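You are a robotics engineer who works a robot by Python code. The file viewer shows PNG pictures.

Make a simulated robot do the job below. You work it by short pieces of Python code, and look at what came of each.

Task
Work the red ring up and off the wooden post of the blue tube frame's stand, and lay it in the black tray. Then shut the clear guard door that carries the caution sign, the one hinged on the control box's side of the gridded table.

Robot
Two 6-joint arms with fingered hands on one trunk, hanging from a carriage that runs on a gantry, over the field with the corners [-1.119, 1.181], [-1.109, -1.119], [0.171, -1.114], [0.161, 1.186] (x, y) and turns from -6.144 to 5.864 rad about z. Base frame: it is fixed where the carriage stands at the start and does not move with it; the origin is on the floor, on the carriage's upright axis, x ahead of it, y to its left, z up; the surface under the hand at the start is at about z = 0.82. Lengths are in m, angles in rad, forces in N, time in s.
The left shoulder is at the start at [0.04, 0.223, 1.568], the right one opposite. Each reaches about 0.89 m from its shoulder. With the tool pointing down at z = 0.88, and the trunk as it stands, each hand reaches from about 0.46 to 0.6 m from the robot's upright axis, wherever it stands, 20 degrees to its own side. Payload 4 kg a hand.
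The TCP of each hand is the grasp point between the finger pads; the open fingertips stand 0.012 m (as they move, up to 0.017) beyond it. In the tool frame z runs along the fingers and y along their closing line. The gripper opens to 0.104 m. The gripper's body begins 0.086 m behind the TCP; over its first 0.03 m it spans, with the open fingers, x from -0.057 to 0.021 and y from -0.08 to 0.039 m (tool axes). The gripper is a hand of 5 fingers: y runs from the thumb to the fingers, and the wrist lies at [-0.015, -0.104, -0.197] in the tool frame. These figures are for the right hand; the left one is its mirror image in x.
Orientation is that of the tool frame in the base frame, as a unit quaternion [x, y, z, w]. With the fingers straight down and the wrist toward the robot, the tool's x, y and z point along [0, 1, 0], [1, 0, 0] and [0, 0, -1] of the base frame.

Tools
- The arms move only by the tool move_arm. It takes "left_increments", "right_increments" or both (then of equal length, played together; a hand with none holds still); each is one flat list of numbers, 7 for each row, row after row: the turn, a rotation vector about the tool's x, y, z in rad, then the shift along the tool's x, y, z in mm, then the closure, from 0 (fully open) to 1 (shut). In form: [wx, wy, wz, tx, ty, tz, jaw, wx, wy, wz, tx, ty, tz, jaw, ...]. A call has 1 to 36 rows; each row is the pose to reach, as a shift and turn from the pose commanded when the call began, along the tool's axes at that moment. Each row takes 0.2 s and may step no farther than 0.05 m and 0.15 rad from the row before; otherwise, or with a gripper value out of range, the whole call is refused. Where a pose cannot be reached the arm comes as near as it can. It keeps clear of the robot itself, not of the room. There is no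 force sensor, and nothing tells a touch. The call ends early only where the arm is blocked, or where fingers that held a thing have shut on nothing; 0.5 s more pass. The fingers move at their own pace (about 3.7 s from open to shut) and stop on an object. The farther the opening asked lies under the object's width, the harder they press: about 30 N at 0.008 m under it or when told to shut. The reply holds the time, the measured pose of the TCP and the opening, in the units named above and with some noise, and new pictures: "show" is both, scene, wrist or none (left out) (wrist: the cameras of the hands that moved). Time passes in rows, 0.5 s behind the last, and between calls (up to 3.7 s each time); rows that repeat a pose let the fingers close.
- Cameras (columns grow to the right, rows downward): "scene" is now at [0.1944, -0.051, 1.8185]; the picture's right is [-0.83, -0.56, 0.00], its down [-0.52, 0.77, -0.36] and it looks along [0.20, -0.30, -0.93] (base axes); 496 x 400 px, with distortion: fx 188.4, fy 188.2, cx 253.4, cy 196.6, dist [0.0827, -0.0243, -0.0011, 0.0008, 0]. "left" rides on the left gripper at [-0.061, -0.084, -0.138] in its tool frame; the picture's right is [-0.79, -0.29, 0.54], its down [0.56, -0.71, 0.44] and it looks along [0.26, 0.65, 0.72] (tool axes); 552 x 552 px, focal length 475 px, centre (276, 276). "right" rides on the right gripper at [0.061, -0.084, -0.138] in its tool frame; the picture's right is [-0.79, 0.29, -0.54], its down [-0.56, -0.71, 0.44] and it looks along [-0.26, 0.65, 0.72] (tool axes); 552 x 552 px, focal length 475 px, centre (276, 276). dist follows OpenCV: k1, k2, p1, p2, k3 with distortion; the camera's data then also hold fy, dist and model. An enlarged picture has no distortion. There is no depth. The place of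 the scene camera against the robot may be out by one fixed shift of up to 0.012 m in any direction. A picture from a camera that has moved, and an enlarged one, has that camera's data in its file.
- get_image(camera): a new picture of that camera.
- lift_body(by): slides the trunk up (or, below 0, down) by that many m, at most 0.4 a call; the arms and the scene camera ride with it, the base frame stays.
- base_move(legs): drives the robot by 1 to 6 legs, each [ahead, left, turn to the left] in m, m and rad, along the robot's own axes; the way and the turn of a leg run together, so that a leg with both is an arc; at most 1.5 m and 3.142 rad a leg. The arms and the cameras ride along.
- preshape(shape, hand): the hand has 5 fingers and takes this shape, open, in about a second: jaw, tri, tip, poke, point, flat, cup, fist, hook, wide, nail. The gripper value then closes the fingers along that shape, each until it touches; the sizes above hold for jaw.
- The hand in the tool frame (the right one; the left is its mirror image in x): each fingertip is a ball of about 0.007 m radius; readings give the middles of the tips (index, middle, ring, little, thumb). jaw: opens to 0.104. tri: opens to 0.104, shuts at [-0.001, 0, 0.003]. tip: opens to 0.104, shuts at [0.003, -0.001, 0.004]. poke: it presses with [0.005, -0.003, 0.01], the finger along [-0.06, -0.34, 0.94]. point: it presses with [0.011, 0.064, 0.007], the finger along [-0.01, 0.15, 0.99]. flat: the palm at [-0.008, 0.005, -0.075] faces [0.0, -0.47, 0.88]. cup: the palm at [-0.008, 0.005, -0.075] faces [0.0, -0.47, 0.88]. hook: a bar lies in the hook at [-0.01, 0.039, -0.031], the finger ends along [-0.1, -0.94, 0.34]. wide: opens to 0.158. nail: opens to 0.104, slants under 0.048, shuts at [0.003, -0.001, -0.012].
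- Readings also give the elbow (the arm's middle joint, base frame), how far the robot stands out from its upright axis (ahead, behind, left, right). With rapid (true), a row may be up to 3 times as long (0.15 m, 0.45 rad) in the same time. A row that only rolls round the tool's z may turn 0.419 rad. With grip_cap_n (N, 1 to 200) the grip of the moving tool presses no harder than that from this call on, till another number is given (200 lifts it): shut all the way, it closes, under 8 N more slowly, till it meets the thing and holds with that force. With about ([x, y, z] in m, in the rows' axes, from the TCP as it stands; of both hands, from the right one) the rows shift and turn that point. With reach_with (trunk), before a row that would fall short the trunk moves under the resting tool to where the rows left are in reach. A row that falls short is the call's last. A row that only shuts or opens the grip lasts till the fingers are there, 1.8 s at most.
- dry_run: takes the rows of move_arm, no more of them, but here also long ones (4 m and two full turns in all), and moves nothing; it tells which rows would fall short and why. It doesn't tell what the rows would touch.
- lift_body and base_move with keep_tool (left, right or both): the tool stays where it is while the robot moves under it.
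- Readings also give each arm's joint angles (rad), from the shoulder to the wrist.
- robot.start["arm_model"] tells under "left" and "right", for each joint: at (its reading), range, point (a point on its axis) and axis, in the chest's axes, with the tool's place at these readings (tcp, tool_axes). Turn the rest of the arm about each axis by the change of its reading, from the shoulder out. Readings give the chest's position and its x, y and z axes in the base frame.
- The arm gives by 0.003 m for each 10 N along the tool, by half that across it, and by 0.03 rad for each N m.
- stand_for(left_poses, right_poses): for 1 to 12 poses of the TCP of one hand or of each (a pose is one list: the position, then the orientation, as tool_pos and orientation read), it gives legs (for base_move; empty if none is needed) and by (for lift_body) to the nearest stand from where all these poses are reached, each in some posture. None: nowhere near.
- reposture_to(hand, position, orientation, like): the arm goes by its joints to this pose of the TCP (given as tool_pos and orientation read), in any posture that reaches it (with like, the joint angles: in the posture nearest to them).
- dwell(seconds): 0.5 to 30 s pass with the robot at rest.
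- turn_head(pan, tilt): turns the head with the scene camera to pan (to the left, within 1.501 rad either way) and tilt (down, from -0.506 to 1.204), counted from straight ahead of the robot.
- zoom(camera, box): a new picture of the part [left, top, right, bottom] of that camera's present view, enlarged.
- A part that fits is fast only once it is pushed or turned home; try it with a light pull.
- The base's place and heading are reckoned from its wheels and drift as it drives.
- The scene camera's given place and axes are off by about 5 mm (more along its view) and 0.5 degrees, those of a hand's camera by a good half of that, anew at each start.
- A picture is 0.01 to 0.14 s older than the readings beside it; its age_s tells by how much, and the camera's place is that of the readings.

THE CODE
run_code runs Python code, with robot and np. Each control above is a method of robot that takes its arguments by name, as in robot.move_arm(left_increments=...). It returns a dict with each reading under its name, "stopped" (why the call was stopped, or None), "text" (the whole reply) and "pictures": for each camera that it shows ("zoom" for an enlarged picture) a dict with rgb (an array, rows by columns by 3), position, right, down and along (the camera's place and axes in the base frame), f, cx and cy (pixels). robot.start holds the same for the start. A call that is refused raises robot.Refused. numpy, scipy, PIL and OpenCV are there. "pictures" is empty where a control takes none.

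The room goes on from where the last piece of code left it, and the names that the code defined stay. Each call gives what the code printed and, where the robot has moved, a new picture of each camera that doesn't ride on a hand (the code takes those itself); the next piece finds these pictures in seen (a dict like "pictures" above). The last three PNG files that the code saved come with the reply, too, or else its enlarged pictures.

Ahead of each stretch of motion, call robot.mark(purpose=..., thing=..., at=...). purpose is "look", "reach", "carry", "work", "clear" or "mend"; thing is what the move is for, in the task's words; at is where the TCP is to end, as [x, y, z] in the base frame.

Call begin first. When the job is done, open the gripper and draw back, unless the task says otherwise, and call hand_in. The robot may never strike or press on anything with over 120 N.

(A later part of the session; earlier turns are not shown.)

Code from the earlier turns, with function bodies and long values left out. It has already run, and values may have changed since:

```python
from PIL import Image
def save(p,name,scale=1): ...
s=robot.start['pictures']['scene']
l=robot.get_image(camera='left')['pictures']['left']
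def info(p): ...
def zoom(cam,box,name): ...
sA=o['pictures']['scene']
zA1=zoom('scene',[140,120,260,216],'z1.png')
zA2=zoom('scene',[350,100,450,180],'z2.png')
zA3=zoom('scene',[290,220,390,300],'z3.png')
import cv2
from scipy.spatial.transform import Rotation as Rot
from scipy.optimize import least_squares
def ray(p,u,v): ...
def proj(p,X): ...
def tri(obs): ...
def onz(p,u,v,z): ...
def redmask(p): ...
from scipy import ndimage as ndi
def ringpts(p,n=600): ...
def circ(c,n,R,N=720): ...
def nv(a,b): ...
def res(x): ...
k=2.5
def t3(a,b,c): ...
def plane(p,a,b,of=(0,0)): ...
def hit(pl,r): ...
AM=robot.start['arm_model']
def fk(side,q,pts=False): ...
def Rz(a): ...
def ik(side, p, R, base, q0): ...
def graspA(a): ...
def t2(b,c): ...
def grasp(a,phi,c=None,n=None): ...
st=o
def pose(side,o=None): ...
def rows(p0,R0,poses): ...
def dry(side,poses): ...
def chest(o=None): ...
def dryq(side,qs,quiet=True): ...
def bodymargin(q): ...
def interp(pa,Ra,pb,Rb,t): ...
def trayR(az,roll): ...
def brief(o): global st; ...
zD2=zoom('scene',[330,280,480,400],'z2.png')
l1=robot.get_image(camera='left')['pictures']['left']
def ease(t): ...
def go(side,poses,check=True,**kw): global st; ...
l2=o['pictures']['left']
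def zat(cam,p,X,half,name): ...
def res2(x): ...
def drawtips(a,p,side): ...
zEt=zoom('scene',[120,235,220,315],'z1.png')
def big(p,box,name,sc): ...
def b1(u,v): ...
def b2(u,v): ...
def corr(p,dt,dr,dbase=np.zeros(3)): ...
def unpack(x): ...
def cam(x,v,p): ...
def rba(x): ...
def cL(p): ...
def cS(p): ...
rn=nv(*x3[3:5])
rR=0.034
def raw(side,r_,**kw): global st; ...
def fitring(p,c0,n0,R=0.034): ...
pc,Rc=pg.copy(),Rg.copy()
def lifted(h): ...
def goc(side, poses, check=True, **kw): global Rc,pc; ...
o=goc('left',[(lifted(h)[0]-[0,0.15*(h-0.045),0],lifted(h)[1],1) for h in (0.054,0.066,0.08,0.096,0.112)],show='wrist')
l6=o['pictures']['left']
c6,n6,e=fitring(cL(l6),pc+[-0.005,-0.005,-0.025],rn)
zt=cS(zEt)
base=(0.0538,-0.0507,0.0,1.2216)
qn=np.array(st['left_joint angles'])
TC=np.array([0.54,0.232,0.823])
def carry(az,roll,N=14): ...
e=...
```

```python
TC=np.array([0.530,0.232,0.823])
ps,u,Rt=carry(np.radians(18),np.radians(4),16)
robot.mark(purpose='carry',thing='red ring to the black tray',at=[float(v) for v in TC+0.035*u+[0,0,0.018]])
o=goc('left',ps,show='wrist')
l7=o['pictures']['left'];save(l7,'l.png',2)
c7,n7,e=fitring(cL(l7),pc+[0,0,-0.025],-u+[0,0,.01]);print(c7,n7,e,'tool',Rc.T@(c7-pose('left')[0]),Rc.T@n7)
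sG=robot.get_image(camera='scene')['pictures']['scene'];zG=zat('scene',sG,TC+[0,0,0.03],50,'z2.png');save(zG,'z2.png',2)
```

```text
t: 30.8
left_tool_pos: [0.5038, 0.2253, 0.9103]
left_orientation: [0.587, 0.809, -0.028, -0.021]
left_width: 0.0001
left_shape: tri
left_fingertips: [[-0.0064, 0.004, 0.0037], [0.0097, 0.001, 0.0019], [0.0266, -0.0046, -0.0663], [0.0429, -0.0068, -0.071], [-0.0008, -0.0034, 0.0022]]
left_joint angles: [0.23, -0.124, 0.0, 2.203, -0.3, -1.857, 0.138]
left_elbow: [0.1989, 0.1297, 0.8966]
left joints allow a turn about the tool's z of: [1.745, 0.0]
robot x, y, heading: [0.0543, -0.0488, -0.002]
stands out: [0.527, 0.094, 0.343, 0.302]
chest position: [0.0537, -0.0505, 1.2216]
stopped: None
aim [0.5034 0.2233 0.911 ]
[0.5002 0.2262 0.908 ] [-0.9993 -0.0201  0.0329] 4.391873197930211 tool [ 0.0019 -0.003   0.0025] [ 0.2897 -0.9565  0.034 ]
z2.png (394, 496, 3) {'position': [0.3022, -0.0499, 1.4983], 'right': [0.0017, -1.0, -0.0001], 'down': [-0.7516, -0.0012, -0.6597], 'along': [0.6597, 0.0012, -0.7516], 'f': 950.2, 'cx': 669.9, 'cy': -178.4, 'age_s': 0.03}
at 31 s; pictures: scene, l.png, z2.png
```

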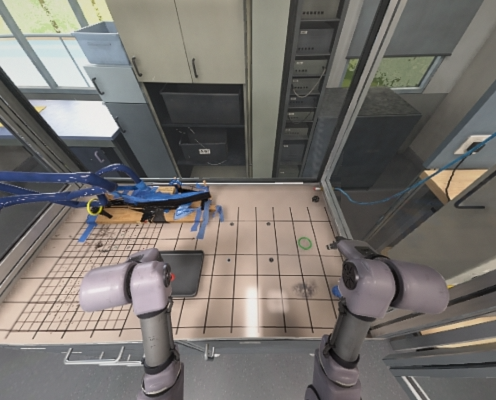

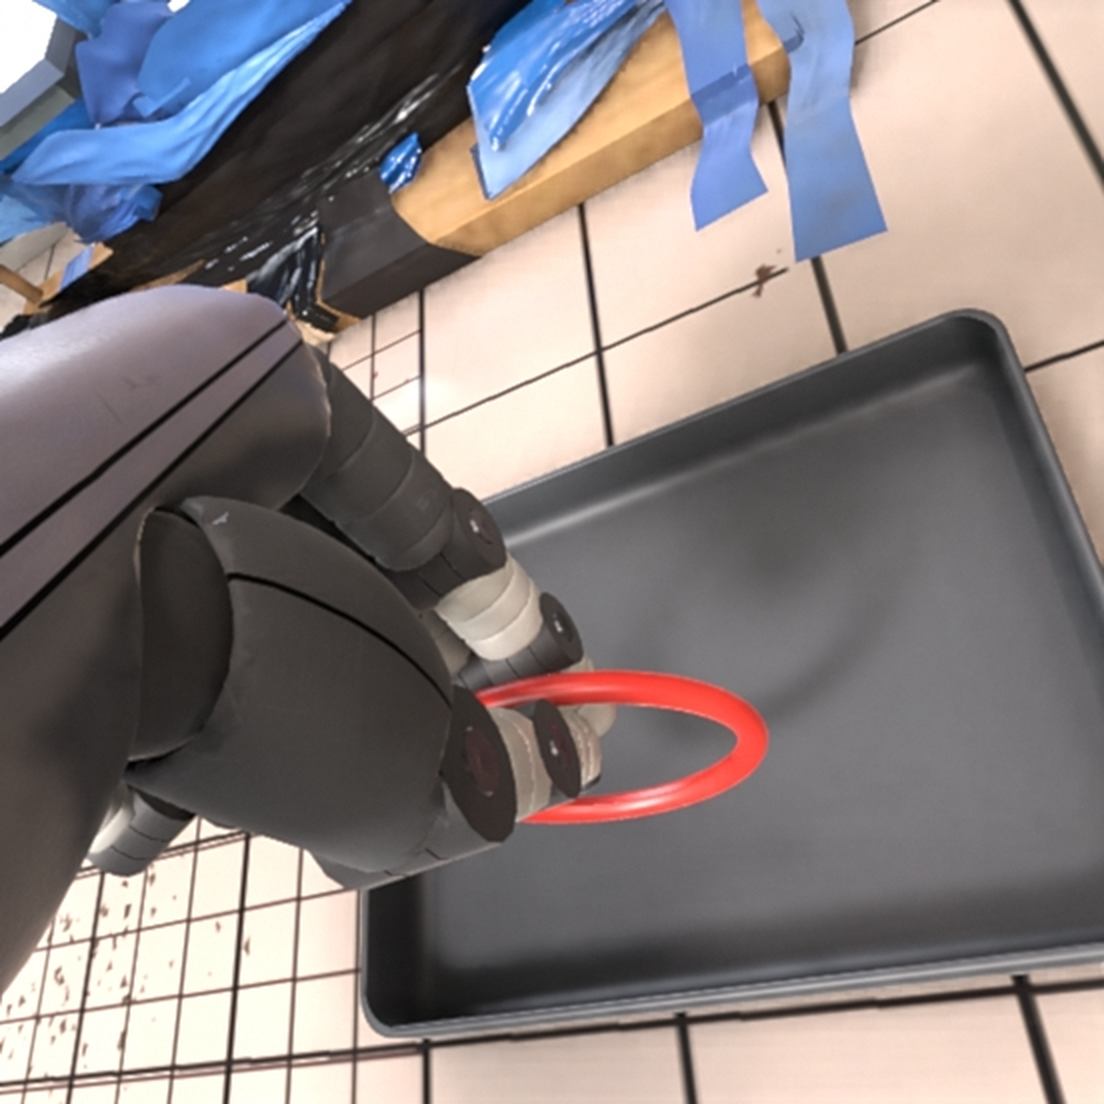

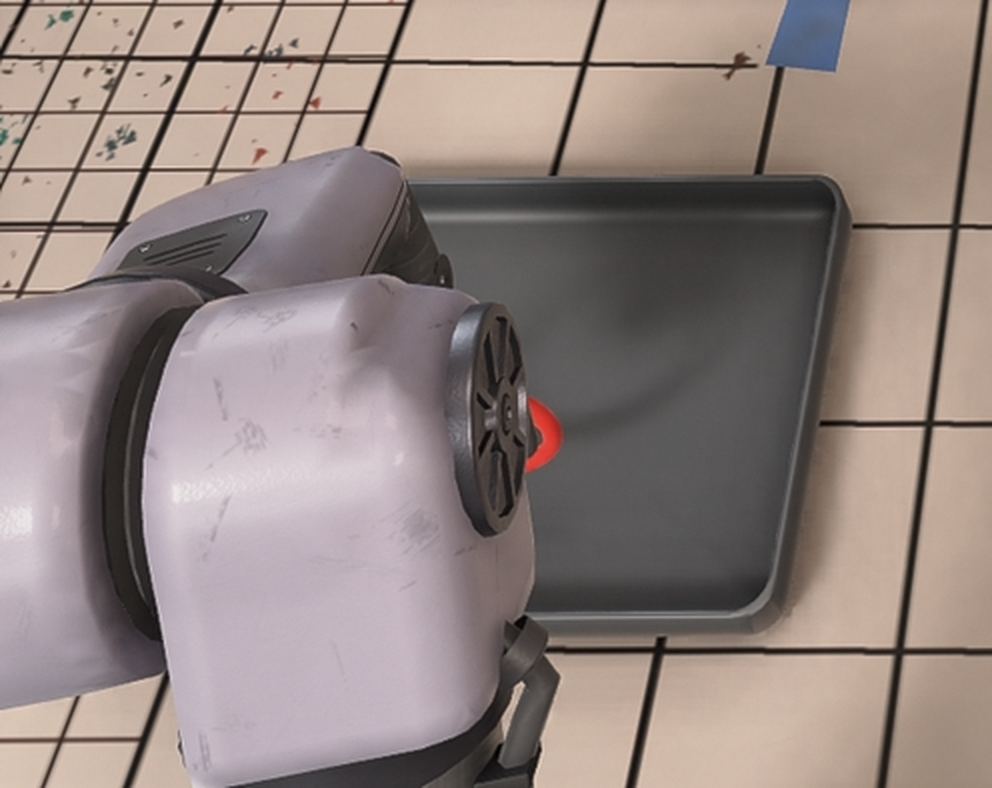

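```python
zl7=zoom('left',[210,280,400,470],'z1.png')
def redmask(p):
    a=p['rgb'].astype(float);R,G,B=a[...,0],a[...,1],a[...,2]
    m=(R>110)&(R>1.45*G)&(R>1.4*B)&(abs(G-B)<22)
    lab,n=ndi.label(m);sz=np.bincount(lab.ravel());sz[0]=0
    return np.isin(lab,np.nonzero(sz>0.15*sz.max())[0])
Vv=cL(zl7);sols=[]
for dz in (0,-0.015,-0.03):
  for nz in (-0.3,0.01,0.3):
    c_,n_,e=fitring(Vv,pc+[0,0,dz],-u+[0,0,nz]);sols.append((e,c_,n_));print(round(e,2),Rc.T@(c_-pose('left')[0]),Rc.T@n_)
e,c7,n7=min(sols,key=lambda s:s[0])
ims=[]
for v in (Vv,cS(zG)):
    a=v['rgb'].copy()
    for q in proj(v,circ(c7,n7,rR,120)): cv2.circle(a,tuple(int(round(k)) for k in q),1,(255,255,0),-1)
    drawtips(a,v,'left');ims.append(np.pad(a,((0,552-a.shape[0]),(0,0),(0,0))))
Image.fromarray(np.hstack(ims)).save('z1.png');print(c7,n7)
print('table',tri([(cL(l7),383.5,95),(cL(l1),*b1(463,864)),(cL(l2),*b2(128,857))]),tri([(cL(l7),443.5,115),(cL(l1),*b1(721,985)),(cS(zG),417.5,35.5)]))
```

```text
z1.png (552, 552, 3) {'position': [0.4524, 0.1447, 1.0543], 'right': [-0.0637, -0.8512, -0.5209], 'down': [-0.8707, 0.3025, -0.3878], 'along': [0.4876, 0.4288, -0.7605], 'f': 1379.5, 'cx': 191.7, 'cy': -11.6, 'age_s': 0.033}
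12.51 [-0.0016 -0.0102 -0.0114] [ 0.3008 -0.9514  0.0659]
12.49 [ 0.0005 -0.0056 -0.0023] [ 0.298  -0.9534  0.048 ]
12.5 [ 0.0006 -0.0053 -0.0017] [ 0.2978 -0.9535  0.0469]
12.5 [ 0.0012 -0.0042  0.0006] [ 0.297  -0.9539  0.0424]
12.5 [ 0.0011 -0.0043  0.0004] [ 0.2972 -0.9539  0.0428]
12.5 [ 0.0011 -0.0043  0.0004] [ 0.2971 -0.9539  0.0428]
12.49 [ 0.0005 -0.0056 -0.0022] [ 0.2979 -0.9534  0.048 ]
12.49 [ 0.0004 -0.0058 -0.0028] [ 0.298  -0.9533  0.049 ]
12.5 [ 0.0011 -0.0043  0.0003] [ 0.2972 -0.9539  0.0429]
[0.4983 0.2239 0.9135] [-0.9998 -0.0115  0.0176]
table (array([0.7046, 0.1804, 0.8196]), [0.0017, 0.0007, 0.0009]) (array([0.6677, 0.1499, 0.8175]), [0.0015, 0.0004, 0.0012])
at 31 s; pictures: z1.png
```

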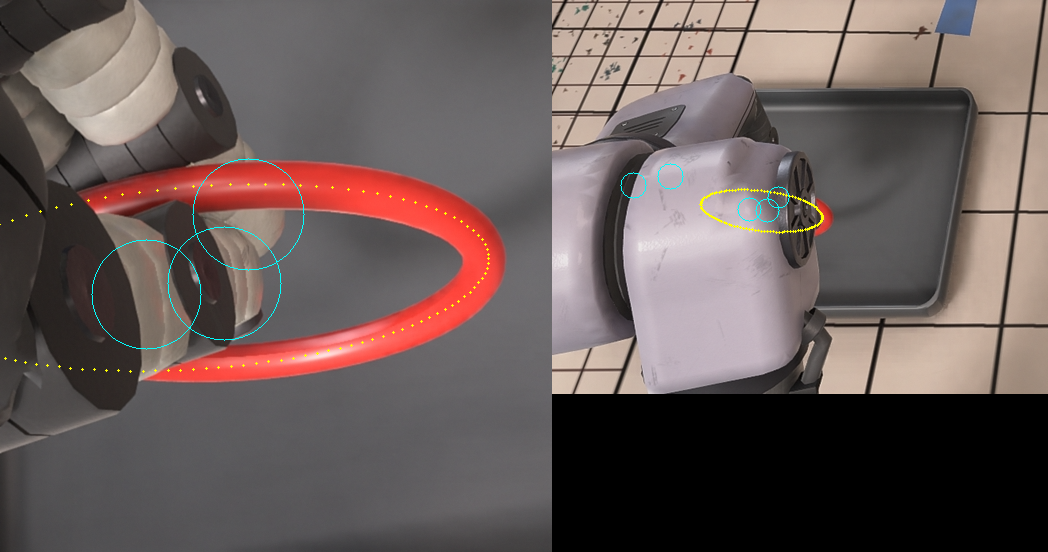

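```python
V=[Vv,cS(zG)];PP=[ringpts(v) for v in V];Wt=[1,1];print([len(p) for p in PP])
def ringpts_box(p,box):
    pp=ringpts(p,3000);return pp[(pp[:,0]>box[0])&(pp[:,0]<box[2])&(pp[:,1]>box[1])&(pp[:,1]<box[3])]
PP[1]=ringpts_box(V[1],(255,190,290,245))
f=least_squares(lambda x:res2(np.r_[x,rR]),np.r_[pc+[0,0,-0.025],1.5,3.2],x_scale=[.01,.01,.01,.3,.3],diff_step=1e-4)
c7,n7=f.x[:3],nv(*f.x[3:5]);print(c7,n7,Rc.T@(c7-pose('left')[0]))
ims=[]
for v in V:
    a=v['rgb'].copy()
    for q in proj(v,circ(c7,n7,rR,120)): cv2.circle(a,tuple(int(round(k)) for k in q),1,(255,255,0),-1)
    ims.append(np.pad(a,((0,552-a.shape[0]),(0,0),(0,0))))
Image.fromarray(np.hstack(ims)).save('z1.png')
```

```text
[600, 419]
[0.503  0.2259 0.8979] [-0.999  -0.0072  0.0435] [0.0008 0.0003 0.0124]
at 31 s; pictures: z1.png
```

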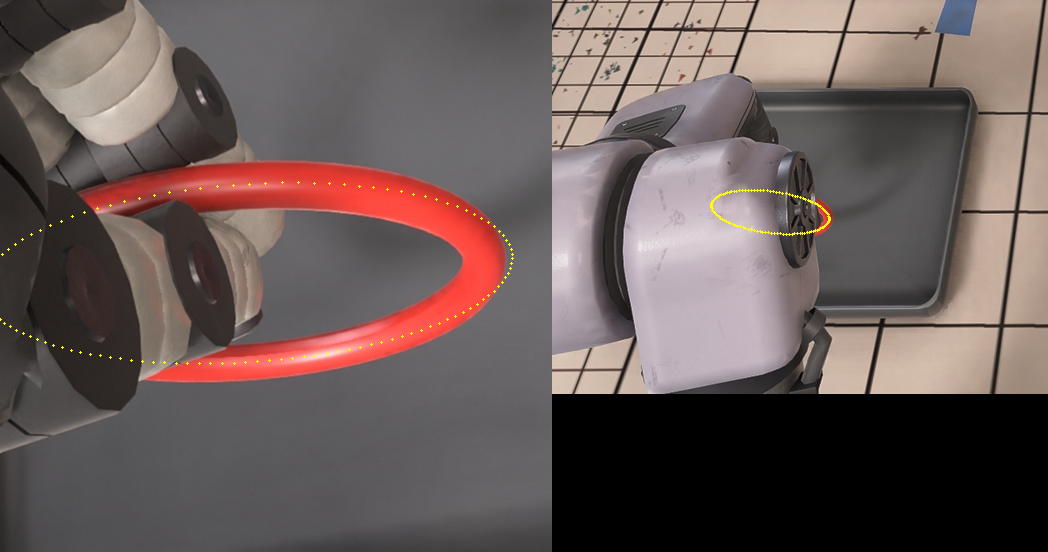

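```python
path=[(0.504,0.900),(0.507,0.889),(0.514,0.882),(0.524,0.878),(0.535,0.873),(0.545,0.867),(0.554,0.859),(0.561,0.850),(0.565,0.843),(0.566,0.839)]
o=goc('left',[([x_,pc[1]+0.1*(x_-0.504),z_],Rc,1) for x_,z_ in path],show='wrist')
l8=o['pictures']['left'];save(l8,'l.png',2)
sG=robot.get_image(camera='scene')['pictures']['scene'];zG=zat('scene',sG,TC+[0,0,0.03],50,'z2.png');save(zG,'z2.png',2)
```

```text
t: 33.3
left_tool_pos: [0.5663, 0.2274, 0.8398]
left_orientation: [0.586, 0.809, -0.029, -0.02]
left_width: 0.0001
left_shape: tri
left_fingertips: [[-0.0063, 0.005, 0.0049], [0.0098, 0.002, 0.003], [0.0274, -0.0059, -0.0618], [0.0422, -0.0079, -0.067], [0.0001, -0.0067, 0.0026]]
left_joint angles: [0.241, -0.072, 0.0, 1.894, -0.237, -1.578, 0.244]
left_elbow: [0.2053, 0.1463, 0.8931]
left joints allow a turn about the tool's z of: [1.92, -0.349]
robot x, y, heading: [0.0543, -0.0487, -0.002]
stands out: [0.56, 0.094, 0.347, 0.302]
chest position: [0.0538, -0.0507, 1.2216]
stopped: None
aim [0.566  0.2295 0.839 ]
z2.png (394, 496, 3) {'position': [0.3023, -0.05, 1.4984], 'right': [0.0017, -1.0, 0.0], 'down': [-0.7515, -0.0013, -0.6598], 'along': [0.6598, 0.0011, -0.7515], 'f': 938.7, 'cx': 664.7, 'cy': -176.2, 'age_s': 0.035}
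at 33 s; pictures: scene, l.png, z2.png
```

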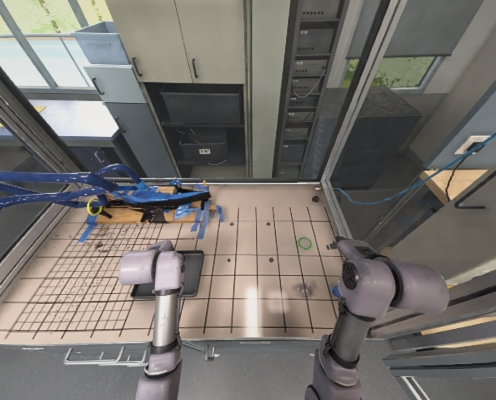

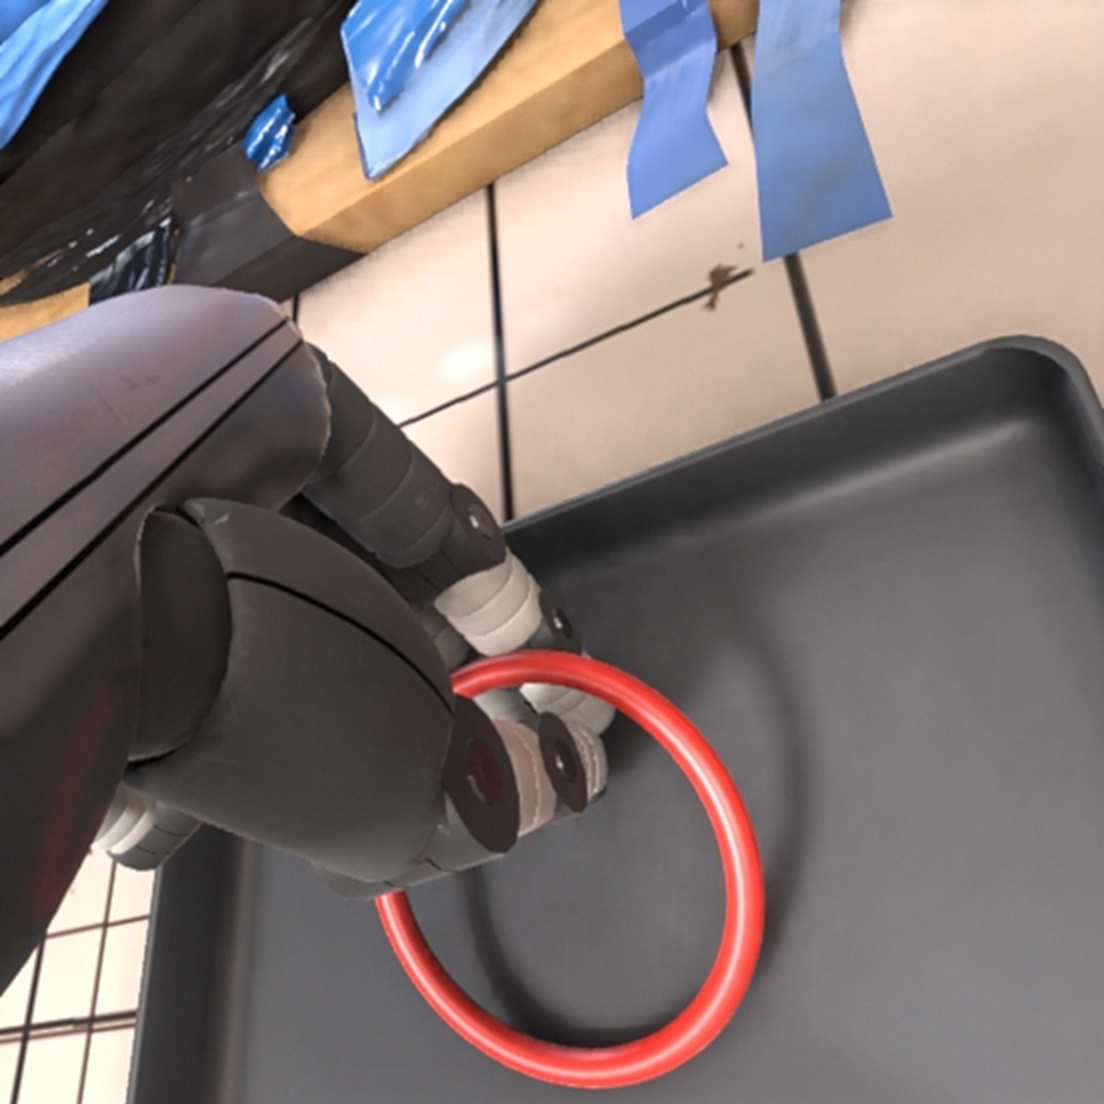

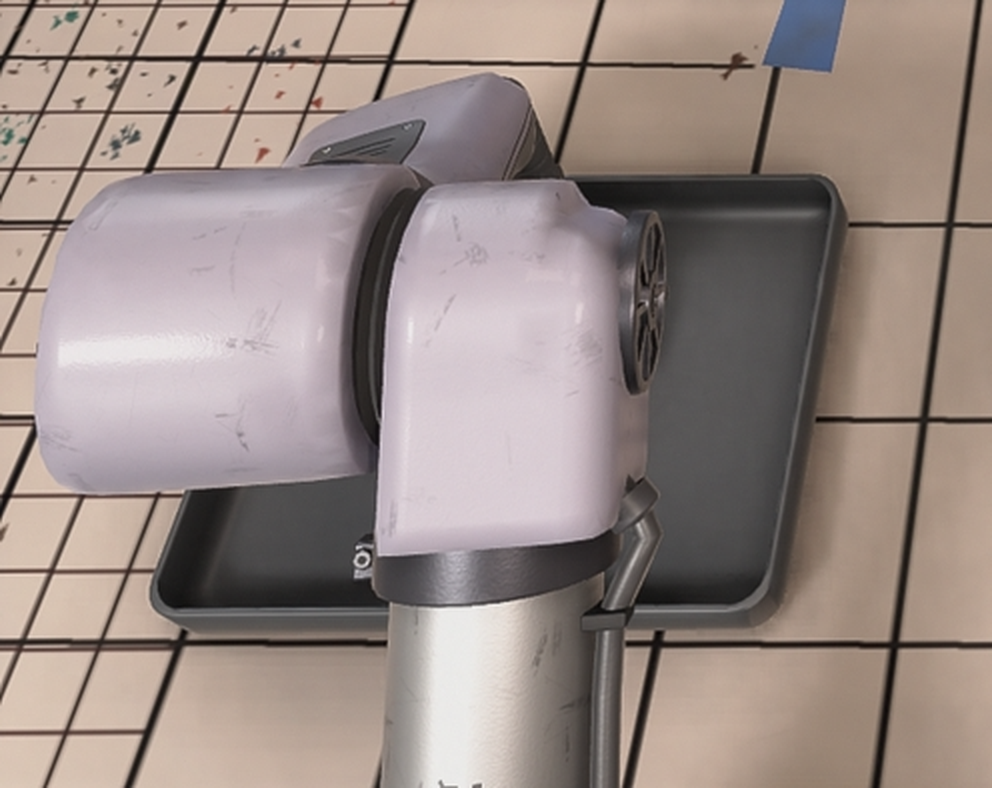

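```python
c8,n8,e=fitring(cL(l8),pc+[-0.02,0,0],np.array([-0.5,0.01,0.86]));print(c8,n8,e)
C8=circ(c8,n8,rR);print(C8[C8[:,2].argmax()],C8[C8[:,2].argmin()])
robot.mark(purpose='clear',thing='red ring',at=[0.566,0.23,0.96])
p_=pc.copy()
o=goc('left',[(p_+[0.001,0,-0.001],Rc,0.92),(p_+[0.002,0,-0.002],Rc,0.86),(p_+[0.003,0,-0.002],Rc,0.80),(p_+[0.003,0,-0.002],Rc,0.73)],show='wrist')
l9=o['pictures']['left'];save(l9,'l.png',2)
print(fitring(cL(l9),pc+[-0.02,0,-0.01],np.array([-0.1,0.01,0.99])))
```

```text
[0.5434 0.2315 0.8393] [-0.4493 -0.0112  0.8933] 5.65282997583449
[0.5737 0.2323 0.8546] [0.513  0.2308 0.8241]
t: 35.2
left_tool_pos: [0.5687, 0.2292, 0.8376]
left_orientation: [0.586, 0.81, -0.028, -0.018]
left_width: 0.0306
left_shape: tri
left_fingertips: [[-0.0085, 0.0234, 0.0037], [0.0097, 0.0222, 0.0039], [0.0262, -0.0067, -0.0552], [0.0422, -0.0109, -0.0622], [0.0008, -0.0225, 0.0022]]
left_joint angles: [0.243, -0.07, 0.0, 1.887, -0.234, -1.567, 0.248]
left_elbow: [0.2066, 0.1517, 0.8949]
left joints allow a turn about the tool's z of: [1.92, -0.524]
robot x, y, heading: [0.0543, -0.0487, -0.002]
stands out: [0.573, 0.094, 0.348, 0.302]
chest position: [0.0541, -0.0505, 1.2217]
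stopped: None
aim [0.569  0.2295 0.837 ]
(array([0.5496, 0.2335, 0.8285]), array([-0.1588, -0.073 ,  0.9846]), np.float64(5.383376720259908))
at 35 s; pictures: scene, l.png
```

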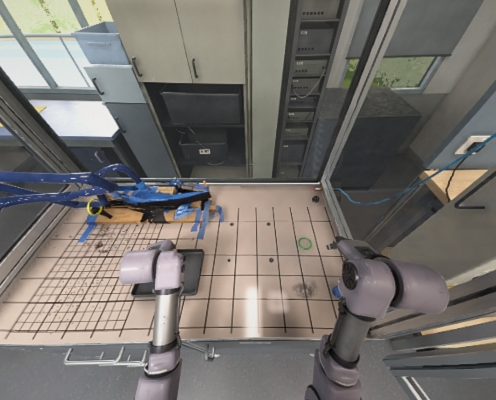

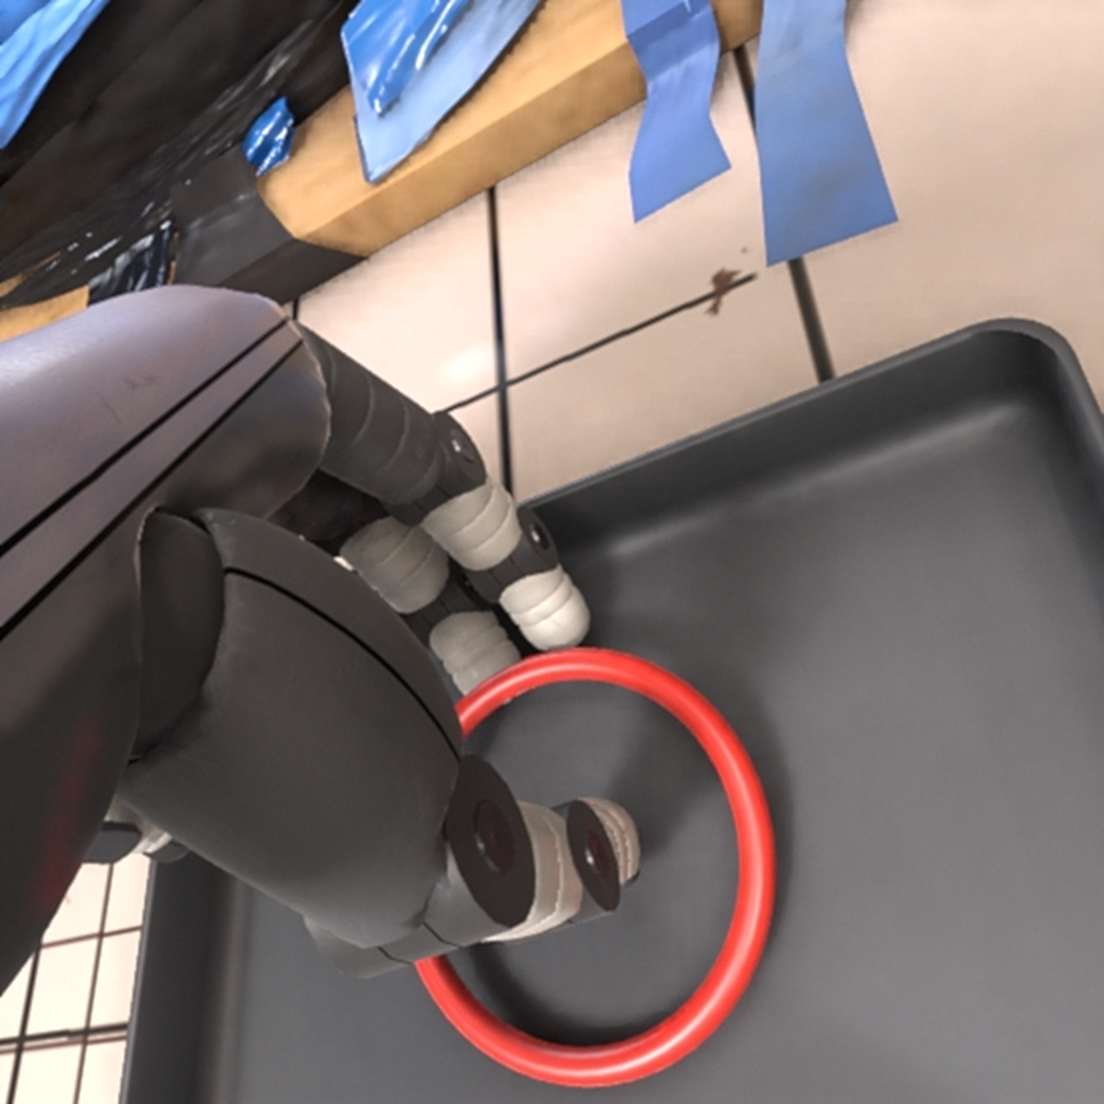

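```python
p_=pc.copy()
o=goc('left',[(p_+a_*u+[0,0,h],Rc,j) for a_,h,j in [(0.002,0.004,0.73),(0.005,0.010,0.71),(0.008,0.02,0.66),(0.01,0.04,0.6),(0.01,0.07,0.55),(0.01,0.10,0.5),(0.01,0.12,0.5)]],show='wrist')
l10=o['pictures']['left'];save(l10,'l.png',1.5)
sG=robot.get_image(camera='scene')['pictures']['scene'];zG=zat('scene',sG,TC+[0,0,0.03],50,'z2.png');save(zG,'z2.png',2)
```

```text
t: 37.2
left_tool_pos: [0.5801, 0.232, 0.9583]
left_orientation: [0.586, 0.81, -0.027, -0.019]
left_width: 0.0505
left_shape: tri
left_fingertips: [[-0.0087, 0.033, 0.004], [0.0103, 0.0335, 0.0045], [0.0262, -0.0067, -0.0552], [0.0422, -0.0109, -0.0622], [-0.0001, -0.0338, 0.0033]]
left_joint angles: [0.49, -0.065, 0.0, 1.977, -0.248, -1.902, 0.182]
left_elbow: [0.2808, 0.1508, 0.932]
left joints allow a turn about the tool's z of: [1.571, -1.047]
robot x, y, heading: [0.0543, -0.0487, -0.002]
stands out: [0.591, 0.094, 0.35, 0.302]
chest position: [0.054, -0.0505, 1.2216]
stopped: None
aim [0.5785 0.2326 0.957 ]
z2.png (394, 496, 3) {'position': [0.3025, -0.0499, 1.4984], 'right': [0.0018, -1.0, -0.0001], 'down': [-0.7513, -0.0012, -0.6599], 'along': [0.6599, 0.0012, -0.7514], 'f': 938.7, 'cx': 664.7, 'cy': -176.2, 'age_s': 0.056}
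at 37 s; pictures: scene, l.png, z2.png
```

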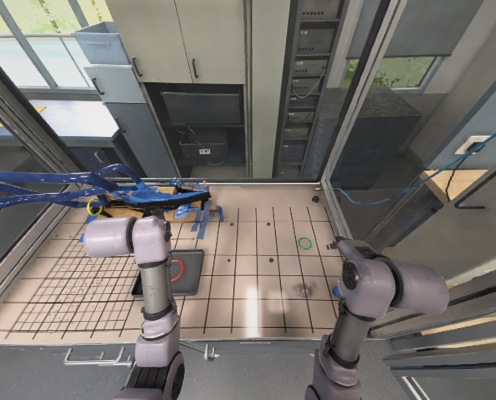

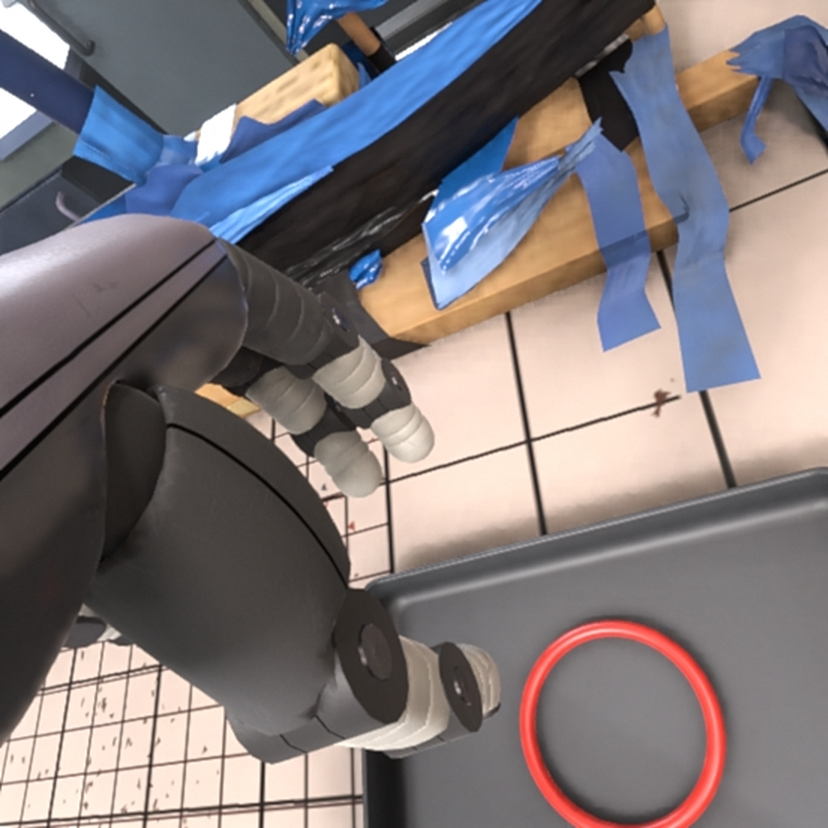

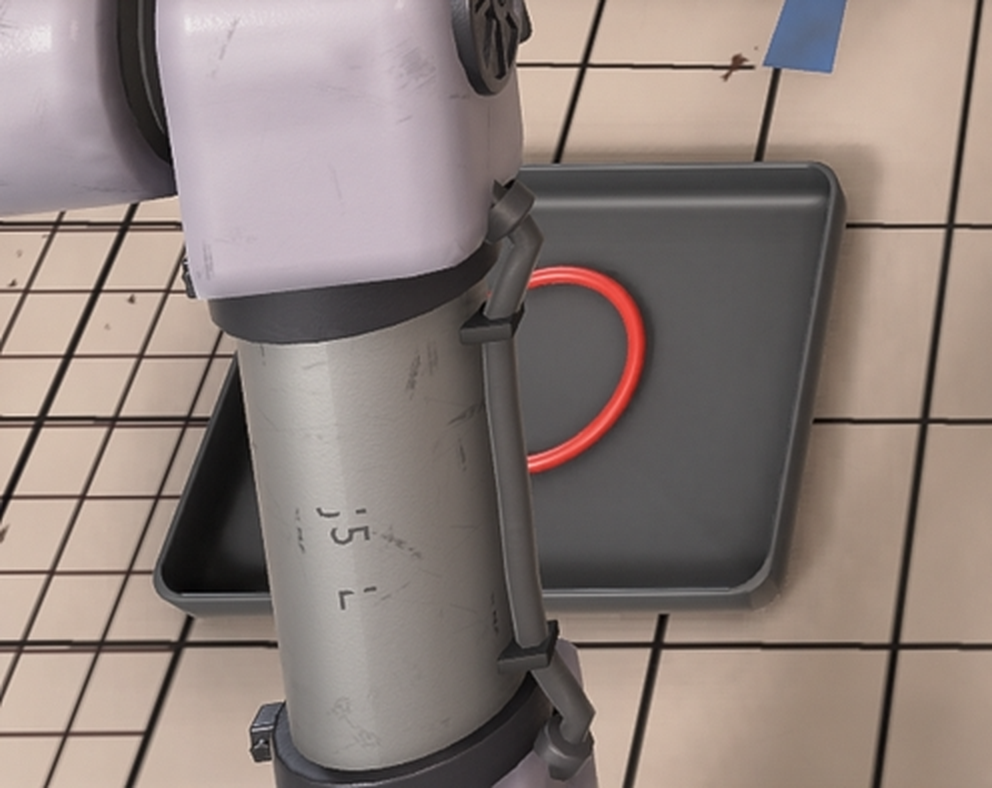

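```python
robot.mark(purpose='look',thing='clear guard door',at=st['right_tool_pos'])
zGh=zoom('scene',[330,280,480,400],'z0.png')
o=robot.turn_head(pan=-1.5,tilt=0.6);st=o;sH=o['pictures']['scene'];save(sH,'sH.png',2.5);print(info(sH))
```

```text
z0.png (394, 496, 3) {'position': [0.3025, -0.0499, 1.4984], 'right': [0.0018, -1.0, -0.0001], 'down': [-0.7513, -0.0012, -0.6599], 'along': [0.6599, 0.0012, -0.7514], 'f': 650.7, 'cx': -244.8, 'cy': -270.7, 'age_s': 0.056}
{'position': [0.2213, -0.151, 1.5221], 'right': [-0.9973, -0.0733, 0.0], 'down': [-0.0415, 0.5643, -0.8245], 'along': [0.0604, -0.8223, -0.5658], 'f': 188.4, 'cx': 253.4, 'cy': 196.6, 'fy': 188.2, 'dist': [0.0827, -0.0243, -0.0011, 0.0008, 0.0], 'model': 'radial', 'age_s': 0.026}
at 39 s; pictures: scene, z0.png, sH.png
```

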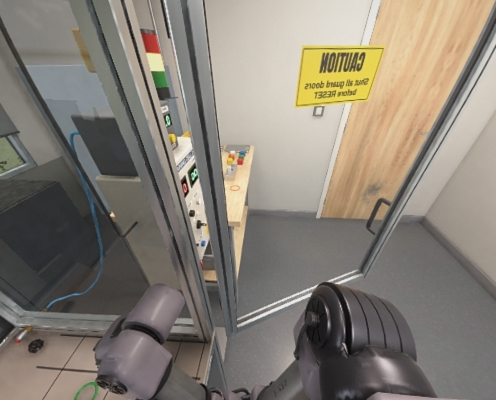

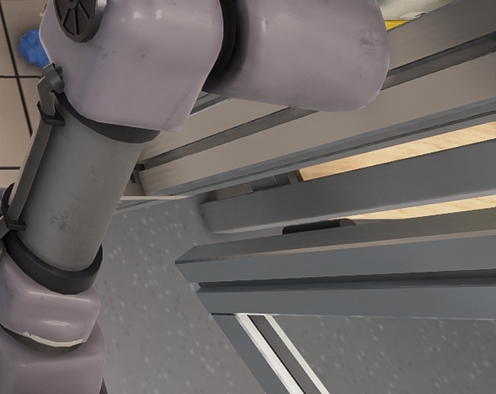

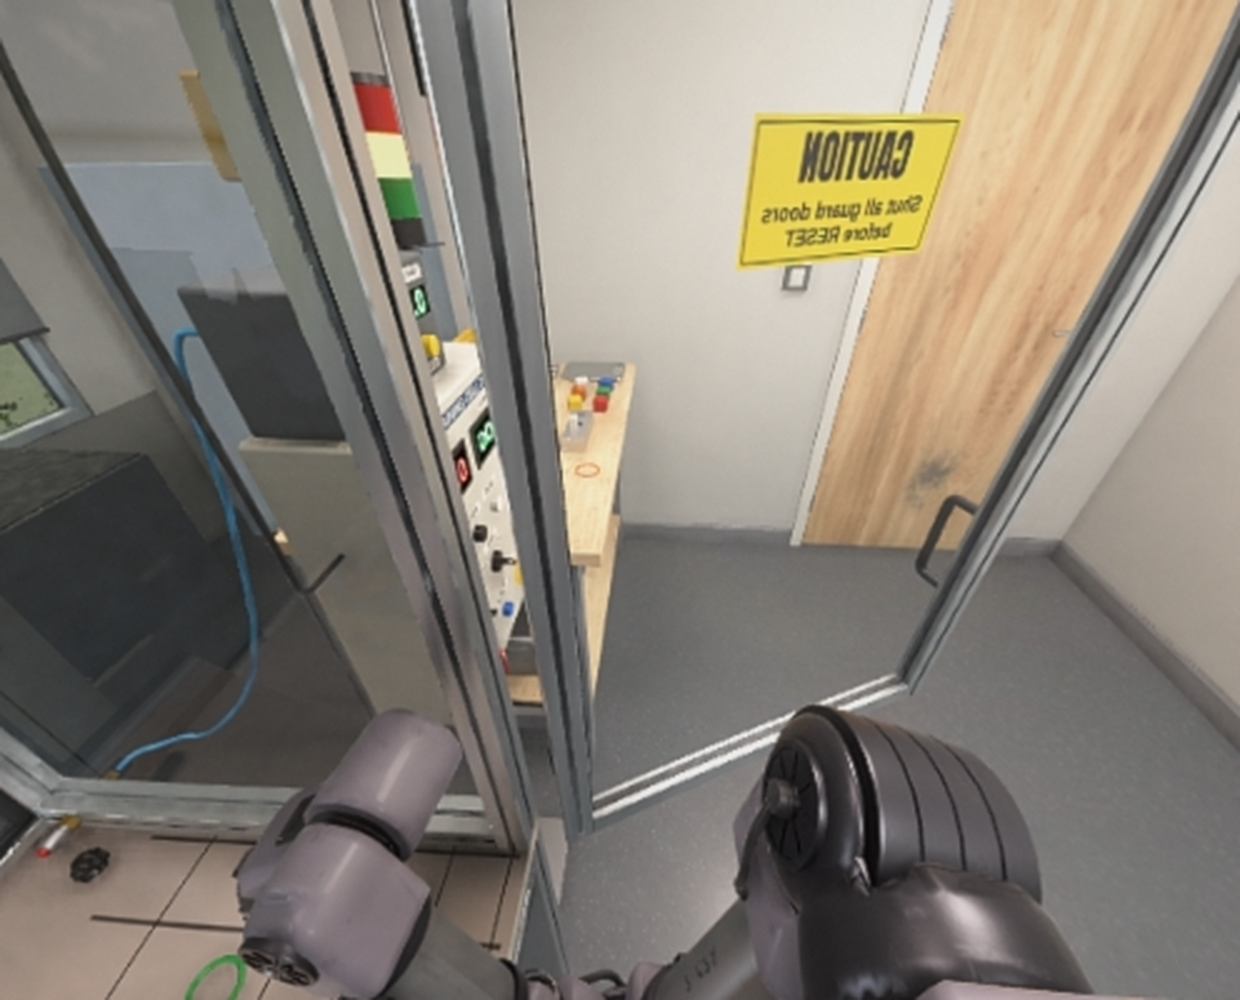

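```python
zH1=zoom('scene',[320,187,440,283],'z1.png');save(zH1,'z1.png',2)
zH2=zoom('scene',[180,275,280,355],'z2.png');save(zH2,'z2.png',2)
zH3=zoom('scene',[115,0,215,80],'z3.png');save(zH3,'z3.png',2)
```

```text
z1.png (394, 496, 3) {'position': [0.2213, -0.151, 1.5221], 'right': [-0.9973, -0.0733, 0.0], 'down': [-0.0415, 0.5643, -0.8245], 'along': [0.0604, -0.8223, -0.5658], 'f': 790.1, 'cx': -258.8, 'cy': 39.6, 'age_s': 0.026}
z2.png (394, 496, 3) {'position': [0.2213, -0.151, 1.5221], 'right': [-0.9973, -0.0733, 0.0], 'down': [-0.0415, 0.5643, -0.8245], 'along': [0.0604, -0.8223, -0.5658], 'f': 952.8, 'cx': 363.5, 'cy': -382.5, 'age_s': 0.026}
z3.png (394, 496, 3) {'position': [0.2213, -0.151, 1.5221], 'right': [-0.9973, -0.0733, 0.0], 'down': [-0.0415, 0.5643, -0.8245], 'along': [0.0604, -0.8223, -0.5658], 'f': 980.7, 'cx': 685.2, 'cy': 968.0, 'age_s': 0.026}
at 39 s; pictures: z1.png, z2.png, z3.png
```

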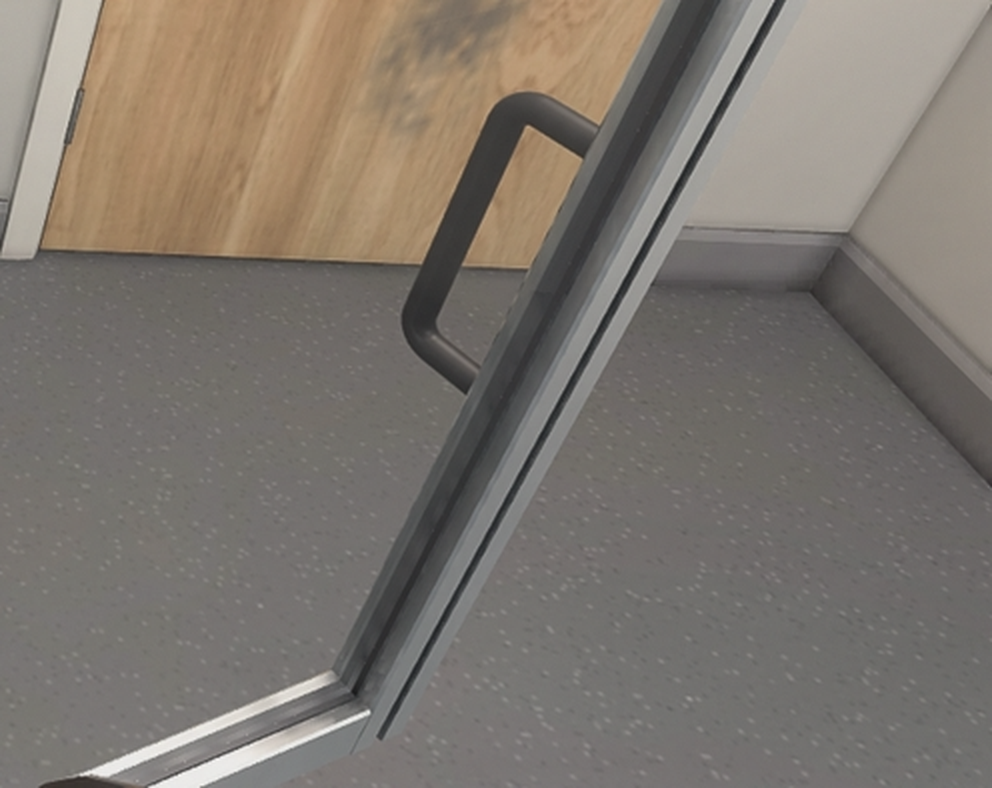

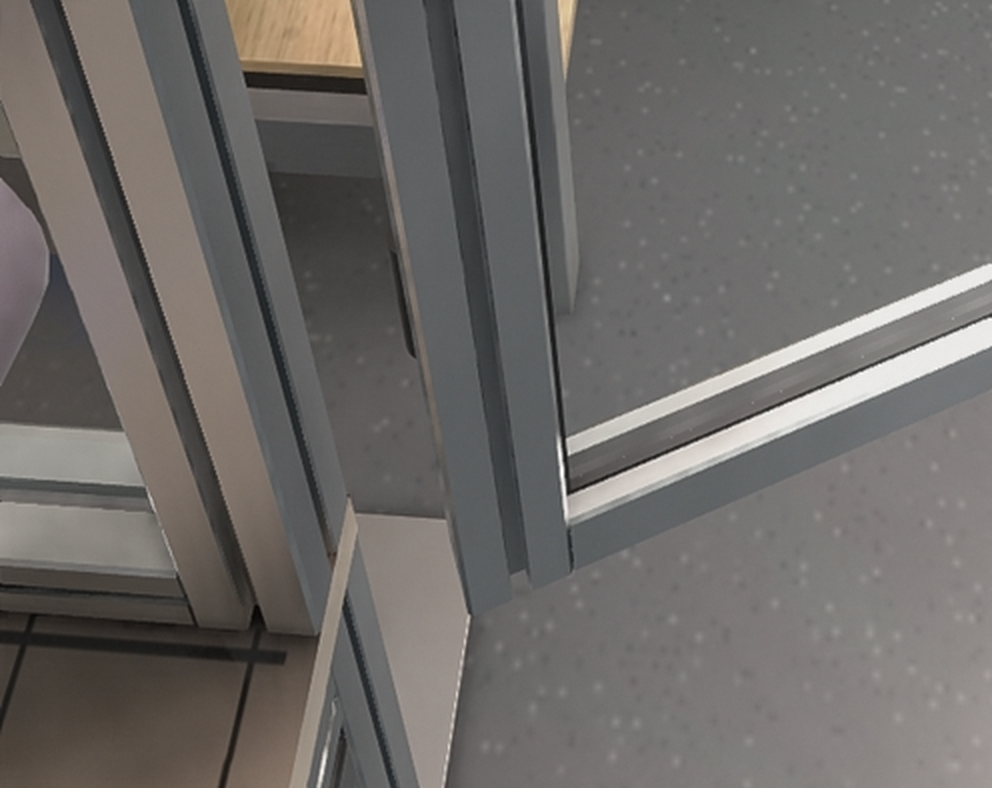

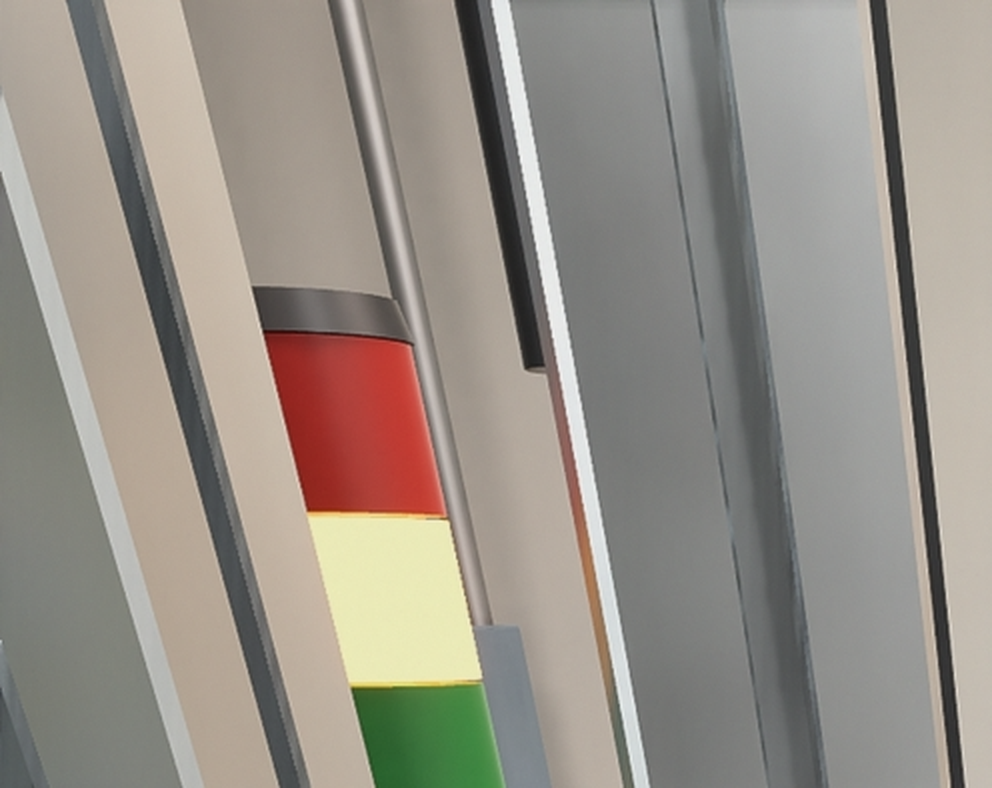

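```python
def T(*obs): 
    X,e=tri([(cS(p),u_,v_) for p,u_,v_ in obs]);return X,e
print('handle top',T((zA3,264,187),(zH1,257,50)))
print('handle bot',T((zA3,233,269),(zH1,207,167)))
print('sign',T((sA,666/k,541/k),(sH,756/k,113/k),(s,952/k,206/k)),T((sA,790/k,517/k),(sH,964/k,115/k),(s,1158/k,221/k)),T((sA,665/k,592/k),(sH,737/k,269/k),(s,901/k,282/k)),T((sA,781/k,567/k),(sH,919/k,253/k),(s,1078/k,295/k)))
def az_line(p,u_,v_):
    o_,d=ray(cS(p),u_,v_);return o_[:2],d[:2]/np.linalg.norm(d[:2])
def vert(*obs):
    A=np.zeros((2,2));b=np.zeros(2);L=[az_line(*o_) for o_ in obs]
    for o_,d in L: M=np.eye(2)-np.outer(d,d);A+=M;b+=M@o_
    X=np.linalg.solve(A,b);return X,[round(float((X-o_)[0]*d[1]-(X-o_)[1]*d[0]),4) for o_,d in L]
print('inner hinge-side edge',vert((zA1,198,141),(zH2,235,308),(zGh,176,263),(zD2,147,182),(zH3,324,390)))
print('bottom corner',T((zH2,235,308),(zGh,176,263),(zD2,147,182)))
print('outer hinge-side edge',vert((zA1,194,121),(zH2,223,260),(zH3,310,390),(zGh,400,217),(zD2,400,93)))
print('post front inner edge',vert((zA1,112,128),(zH2,158,318),(zH2,66,0),(zGh,153,196)),onz(cS(zH2),158,318,0.82),onz(cS(zH2),166,277,0.82),'table edge',onz(cS(zH2),174,247,0.82),onz(cS(zH2),145,392,0.82))
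for z in (0.82,0.83,0.84): print(z,onz(cS(zH2),235,308,z),onz(cS(zH2),286,285,z),onz(cS(zH1),201,366,z),onz(cS(zH1),177,376,z))
for z in (1.735,1.74,1.745): print(z,onz(cS(zA1),198,141,z),onz(cS(zA1),194,121,z),onz(cS(zA2),403,122,z),onz(cS(zA2),355,111,z),onz(cS(zA1),112,128,z))
```

```text
handle top (array([-0.1592, -0.7004,  1.1491]), [0.001, 0.001])
handle bot (array([-0.1648, -0.7055,  1.016 ]), [0.0005, 0.0005])
sign (array([ 0.181 , -0.4839,  1.5346]), [0.0027, 0.0009, 0.0026]) (array([ 0.0463, -0.5466,  1.5339]), [0.0011, 0.0008, 0.0011]) (array([ 0.1799, -0.4815,  1.4613]), [0.002, 0.0005, 0.0024]) (array([ 0.0439, -0.5466,  1.4595]), [0.0019, 0.0026, 0.0011])
inner hinge-side edge (array([ 0.3235, -0.4052]), [0.0001, -0.0001, -0.0005, 0.0011, -0.0006])
bottom corner (array([ 0.3232, -0.4032,  0.7903]), [0.0006, 0.0006, 0.001])
outer hinge-side edge (array([ 0.336 , -0.4301]), [-0.0, -0.0002, 0.0003, 0.0001, -0.0002])
post front inner edge (array([ 0.3678, -0.3976]), [-0.0093, 0.005, 0.0044, -0.0001]) [ 0.3655 -0.3843  0.82  ] [ 0.3659 -0.4068  0.82  ] table edge [ 0.3648 -0.4243  0.82  ] [ 0.3639 -0.3469  0.82  ]
0.82 [ 0.3185 -0.393   0.82  ] [ 0.2883 -0.4078  0.82  ] [-0.1945 -0.6362  0.82  ] [-0.1671 -0.6236  0.82  ]
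0.83 [ 0.3171 -0.3895  0.83  ] [ 0.2873 -0.4041  0.83  ] [-0.1885 -0.6292  0.83  ] [-0.1615 -0.6168  0.83  ]
0.84 [ 0.3157 -0.3861  0.84  ] [ 0.2864 -0.4005  0.84  ] [-0.1826 -0.6223  0.84  ] [-0.1559 -0.61    0.84  ]
1.735 [ 0.3224 -0.4027  1.735 ] [ 0.3335 -0.4251  1.735 ] [-0.2092 -0.6563  1.735 ] [-0.1976 -0.6773  1.735 ] [ 0.3662 -0.4125  1.735 ]
1.74 [ 0.3165 -0.3909  1.74  ] [ 0.3272 -0.4125  1.74  ] [-0.1944 -0.6347  1.74  ] [-0.1832 -0.6549  1.74  ] [ 0.3586 -0.4004  1.74  ]
1.745 [ 0.3107 -0.3792  1.745 ] [ 0.321  -0.3999  1.745 ] [-0.1795 -0.613   1.745 ] [-0.1688 -0.6325  1.745 ] [ 0.3511 -0.3882  1.745 ]
at 39 s; pictures: none, as the robot has not moved
```

```python
H=np.array([0.337,-0.432]);BR,BM,BZ=0.573,0.038,1.083
def ev(a): return np.array([np.cos(a),np.sin(a)])
def bar(phi): return np.r_[H+BR*ev(phi)+BM*ev(phi+np.pi/2),BZ]
BT=np.array([-0.02,0.004,-0.018])
def hpose(phi,beta):
    z=np.r_[ev(phi-np.pi/2-beta),0];x=np.array([0,0,1.]);R=np.stack([x,np.cross(z,x),z],1)
    return bar(phi)-R@BT,R
def ddoor(P,phi):
    d=np.atleast_2d(P)[:,:2]-H;a=d@ev(phi);m=d@ev(phi+np.pi/2)
    return np.hypot(a-np.clip(a,0,0.595),m-np.clip(m,-0.03,0))
def armpts(side,q,base):
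    m=AM[side];R=np.eye(3)
    T_,RR,Ps=fk(side,q,True)
    for i in range(5):
        a=np.array(m['axis'][i])
        if np.linalg.norm(a)>.5: R=R@Rot.from_rotvec(a/np.linalg.norm(a)*(q[i]-m['at'][i])).as_matrix()
    ax=R@np.array(m['axis'][5])*(1 if side=='right' else -1)
    pts=[Ps[1],(Ps[1]+Ps[3])/2,Ps[3],Ps[4],(Ps[4]+Ps[5]-0.06*ax)/2,Ps[5]-0.06*ax,Ps[5],Ps[6]]
    return np.array(pts)@Rz(base[2]).T+[base[0],base[1],base[3]]
qLn=np.array(st['left_joint angles']);D=np.radians
def evalstand(base,b0,b1,n=9,verbose=False,phis=(205,90)):
    q=np.array([0.6,0.9,0,1.0,1.0,-1.0,0.8]);out=[]
    B=Rz(base[2]);body=np.array([[0.16,0,0],[0.04,-0.15,0]])@B.T+[base[0],base[1],0]
    Lp=np.vstack([armpts('left',qLn,base),B@fk('left',qLn)[0]+[base[0],base[1],base[3]]])
    for t in np.linspace(0,1,n):
        phi=D(phis[0]+(phis[1]-phis[0])*t);p,R=hpose(phi,D(b0+(b1-b0)*t));q,e=ik('right',p,R,base,q)
        row=[e,bodymargin(q),q[3]-0.035,2.51-q[3],q[5]+2.0,-q[5],ddoor(armpts('right',q,base),phi).min()-0.06,ddoor(body,phi).min()-0.15,ddoor(Lp,phi).min()-0.08]
        out.append(row)
        if verbose: print(round(np.degrees(phi)),q,np.round(row,3))
        elif e>0.002: return None
    out=np.array(out);return out[:,1:].min(0)
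import itertools,time
t0=time.time();R_=[]
for bx,by,hd,(b0,b1) in itertools.product((-0.42,-0.48,-0.54),(-0.1,-0.02,0.06),(0,15,30),((65,-15),(80,-15))):
    base=(bx,by,D(hd),1.2216)
    shp=np.array([bx,by,1.2216])+Rz(D(hd))@[0.04,-0.223,0]
    ok=True
    for ph,b in ((205,b0),(90,b1)):
        p,R=hpose(D(ph),D(b));w=p+R@[-0.015,-0.104,-0.197]
        if np.linalg.norm(w-shp)>0.655: ok=False
    if not ok: continue
    m=evalstand(base,b0,b1)
    if m is not None: print(bx,by,hd,b0,b1,np.round(m,2))
    if time.time()-t0>100: print('cut');break
```

```text
at 39 s; pictures: none, as the robot has not moved
```

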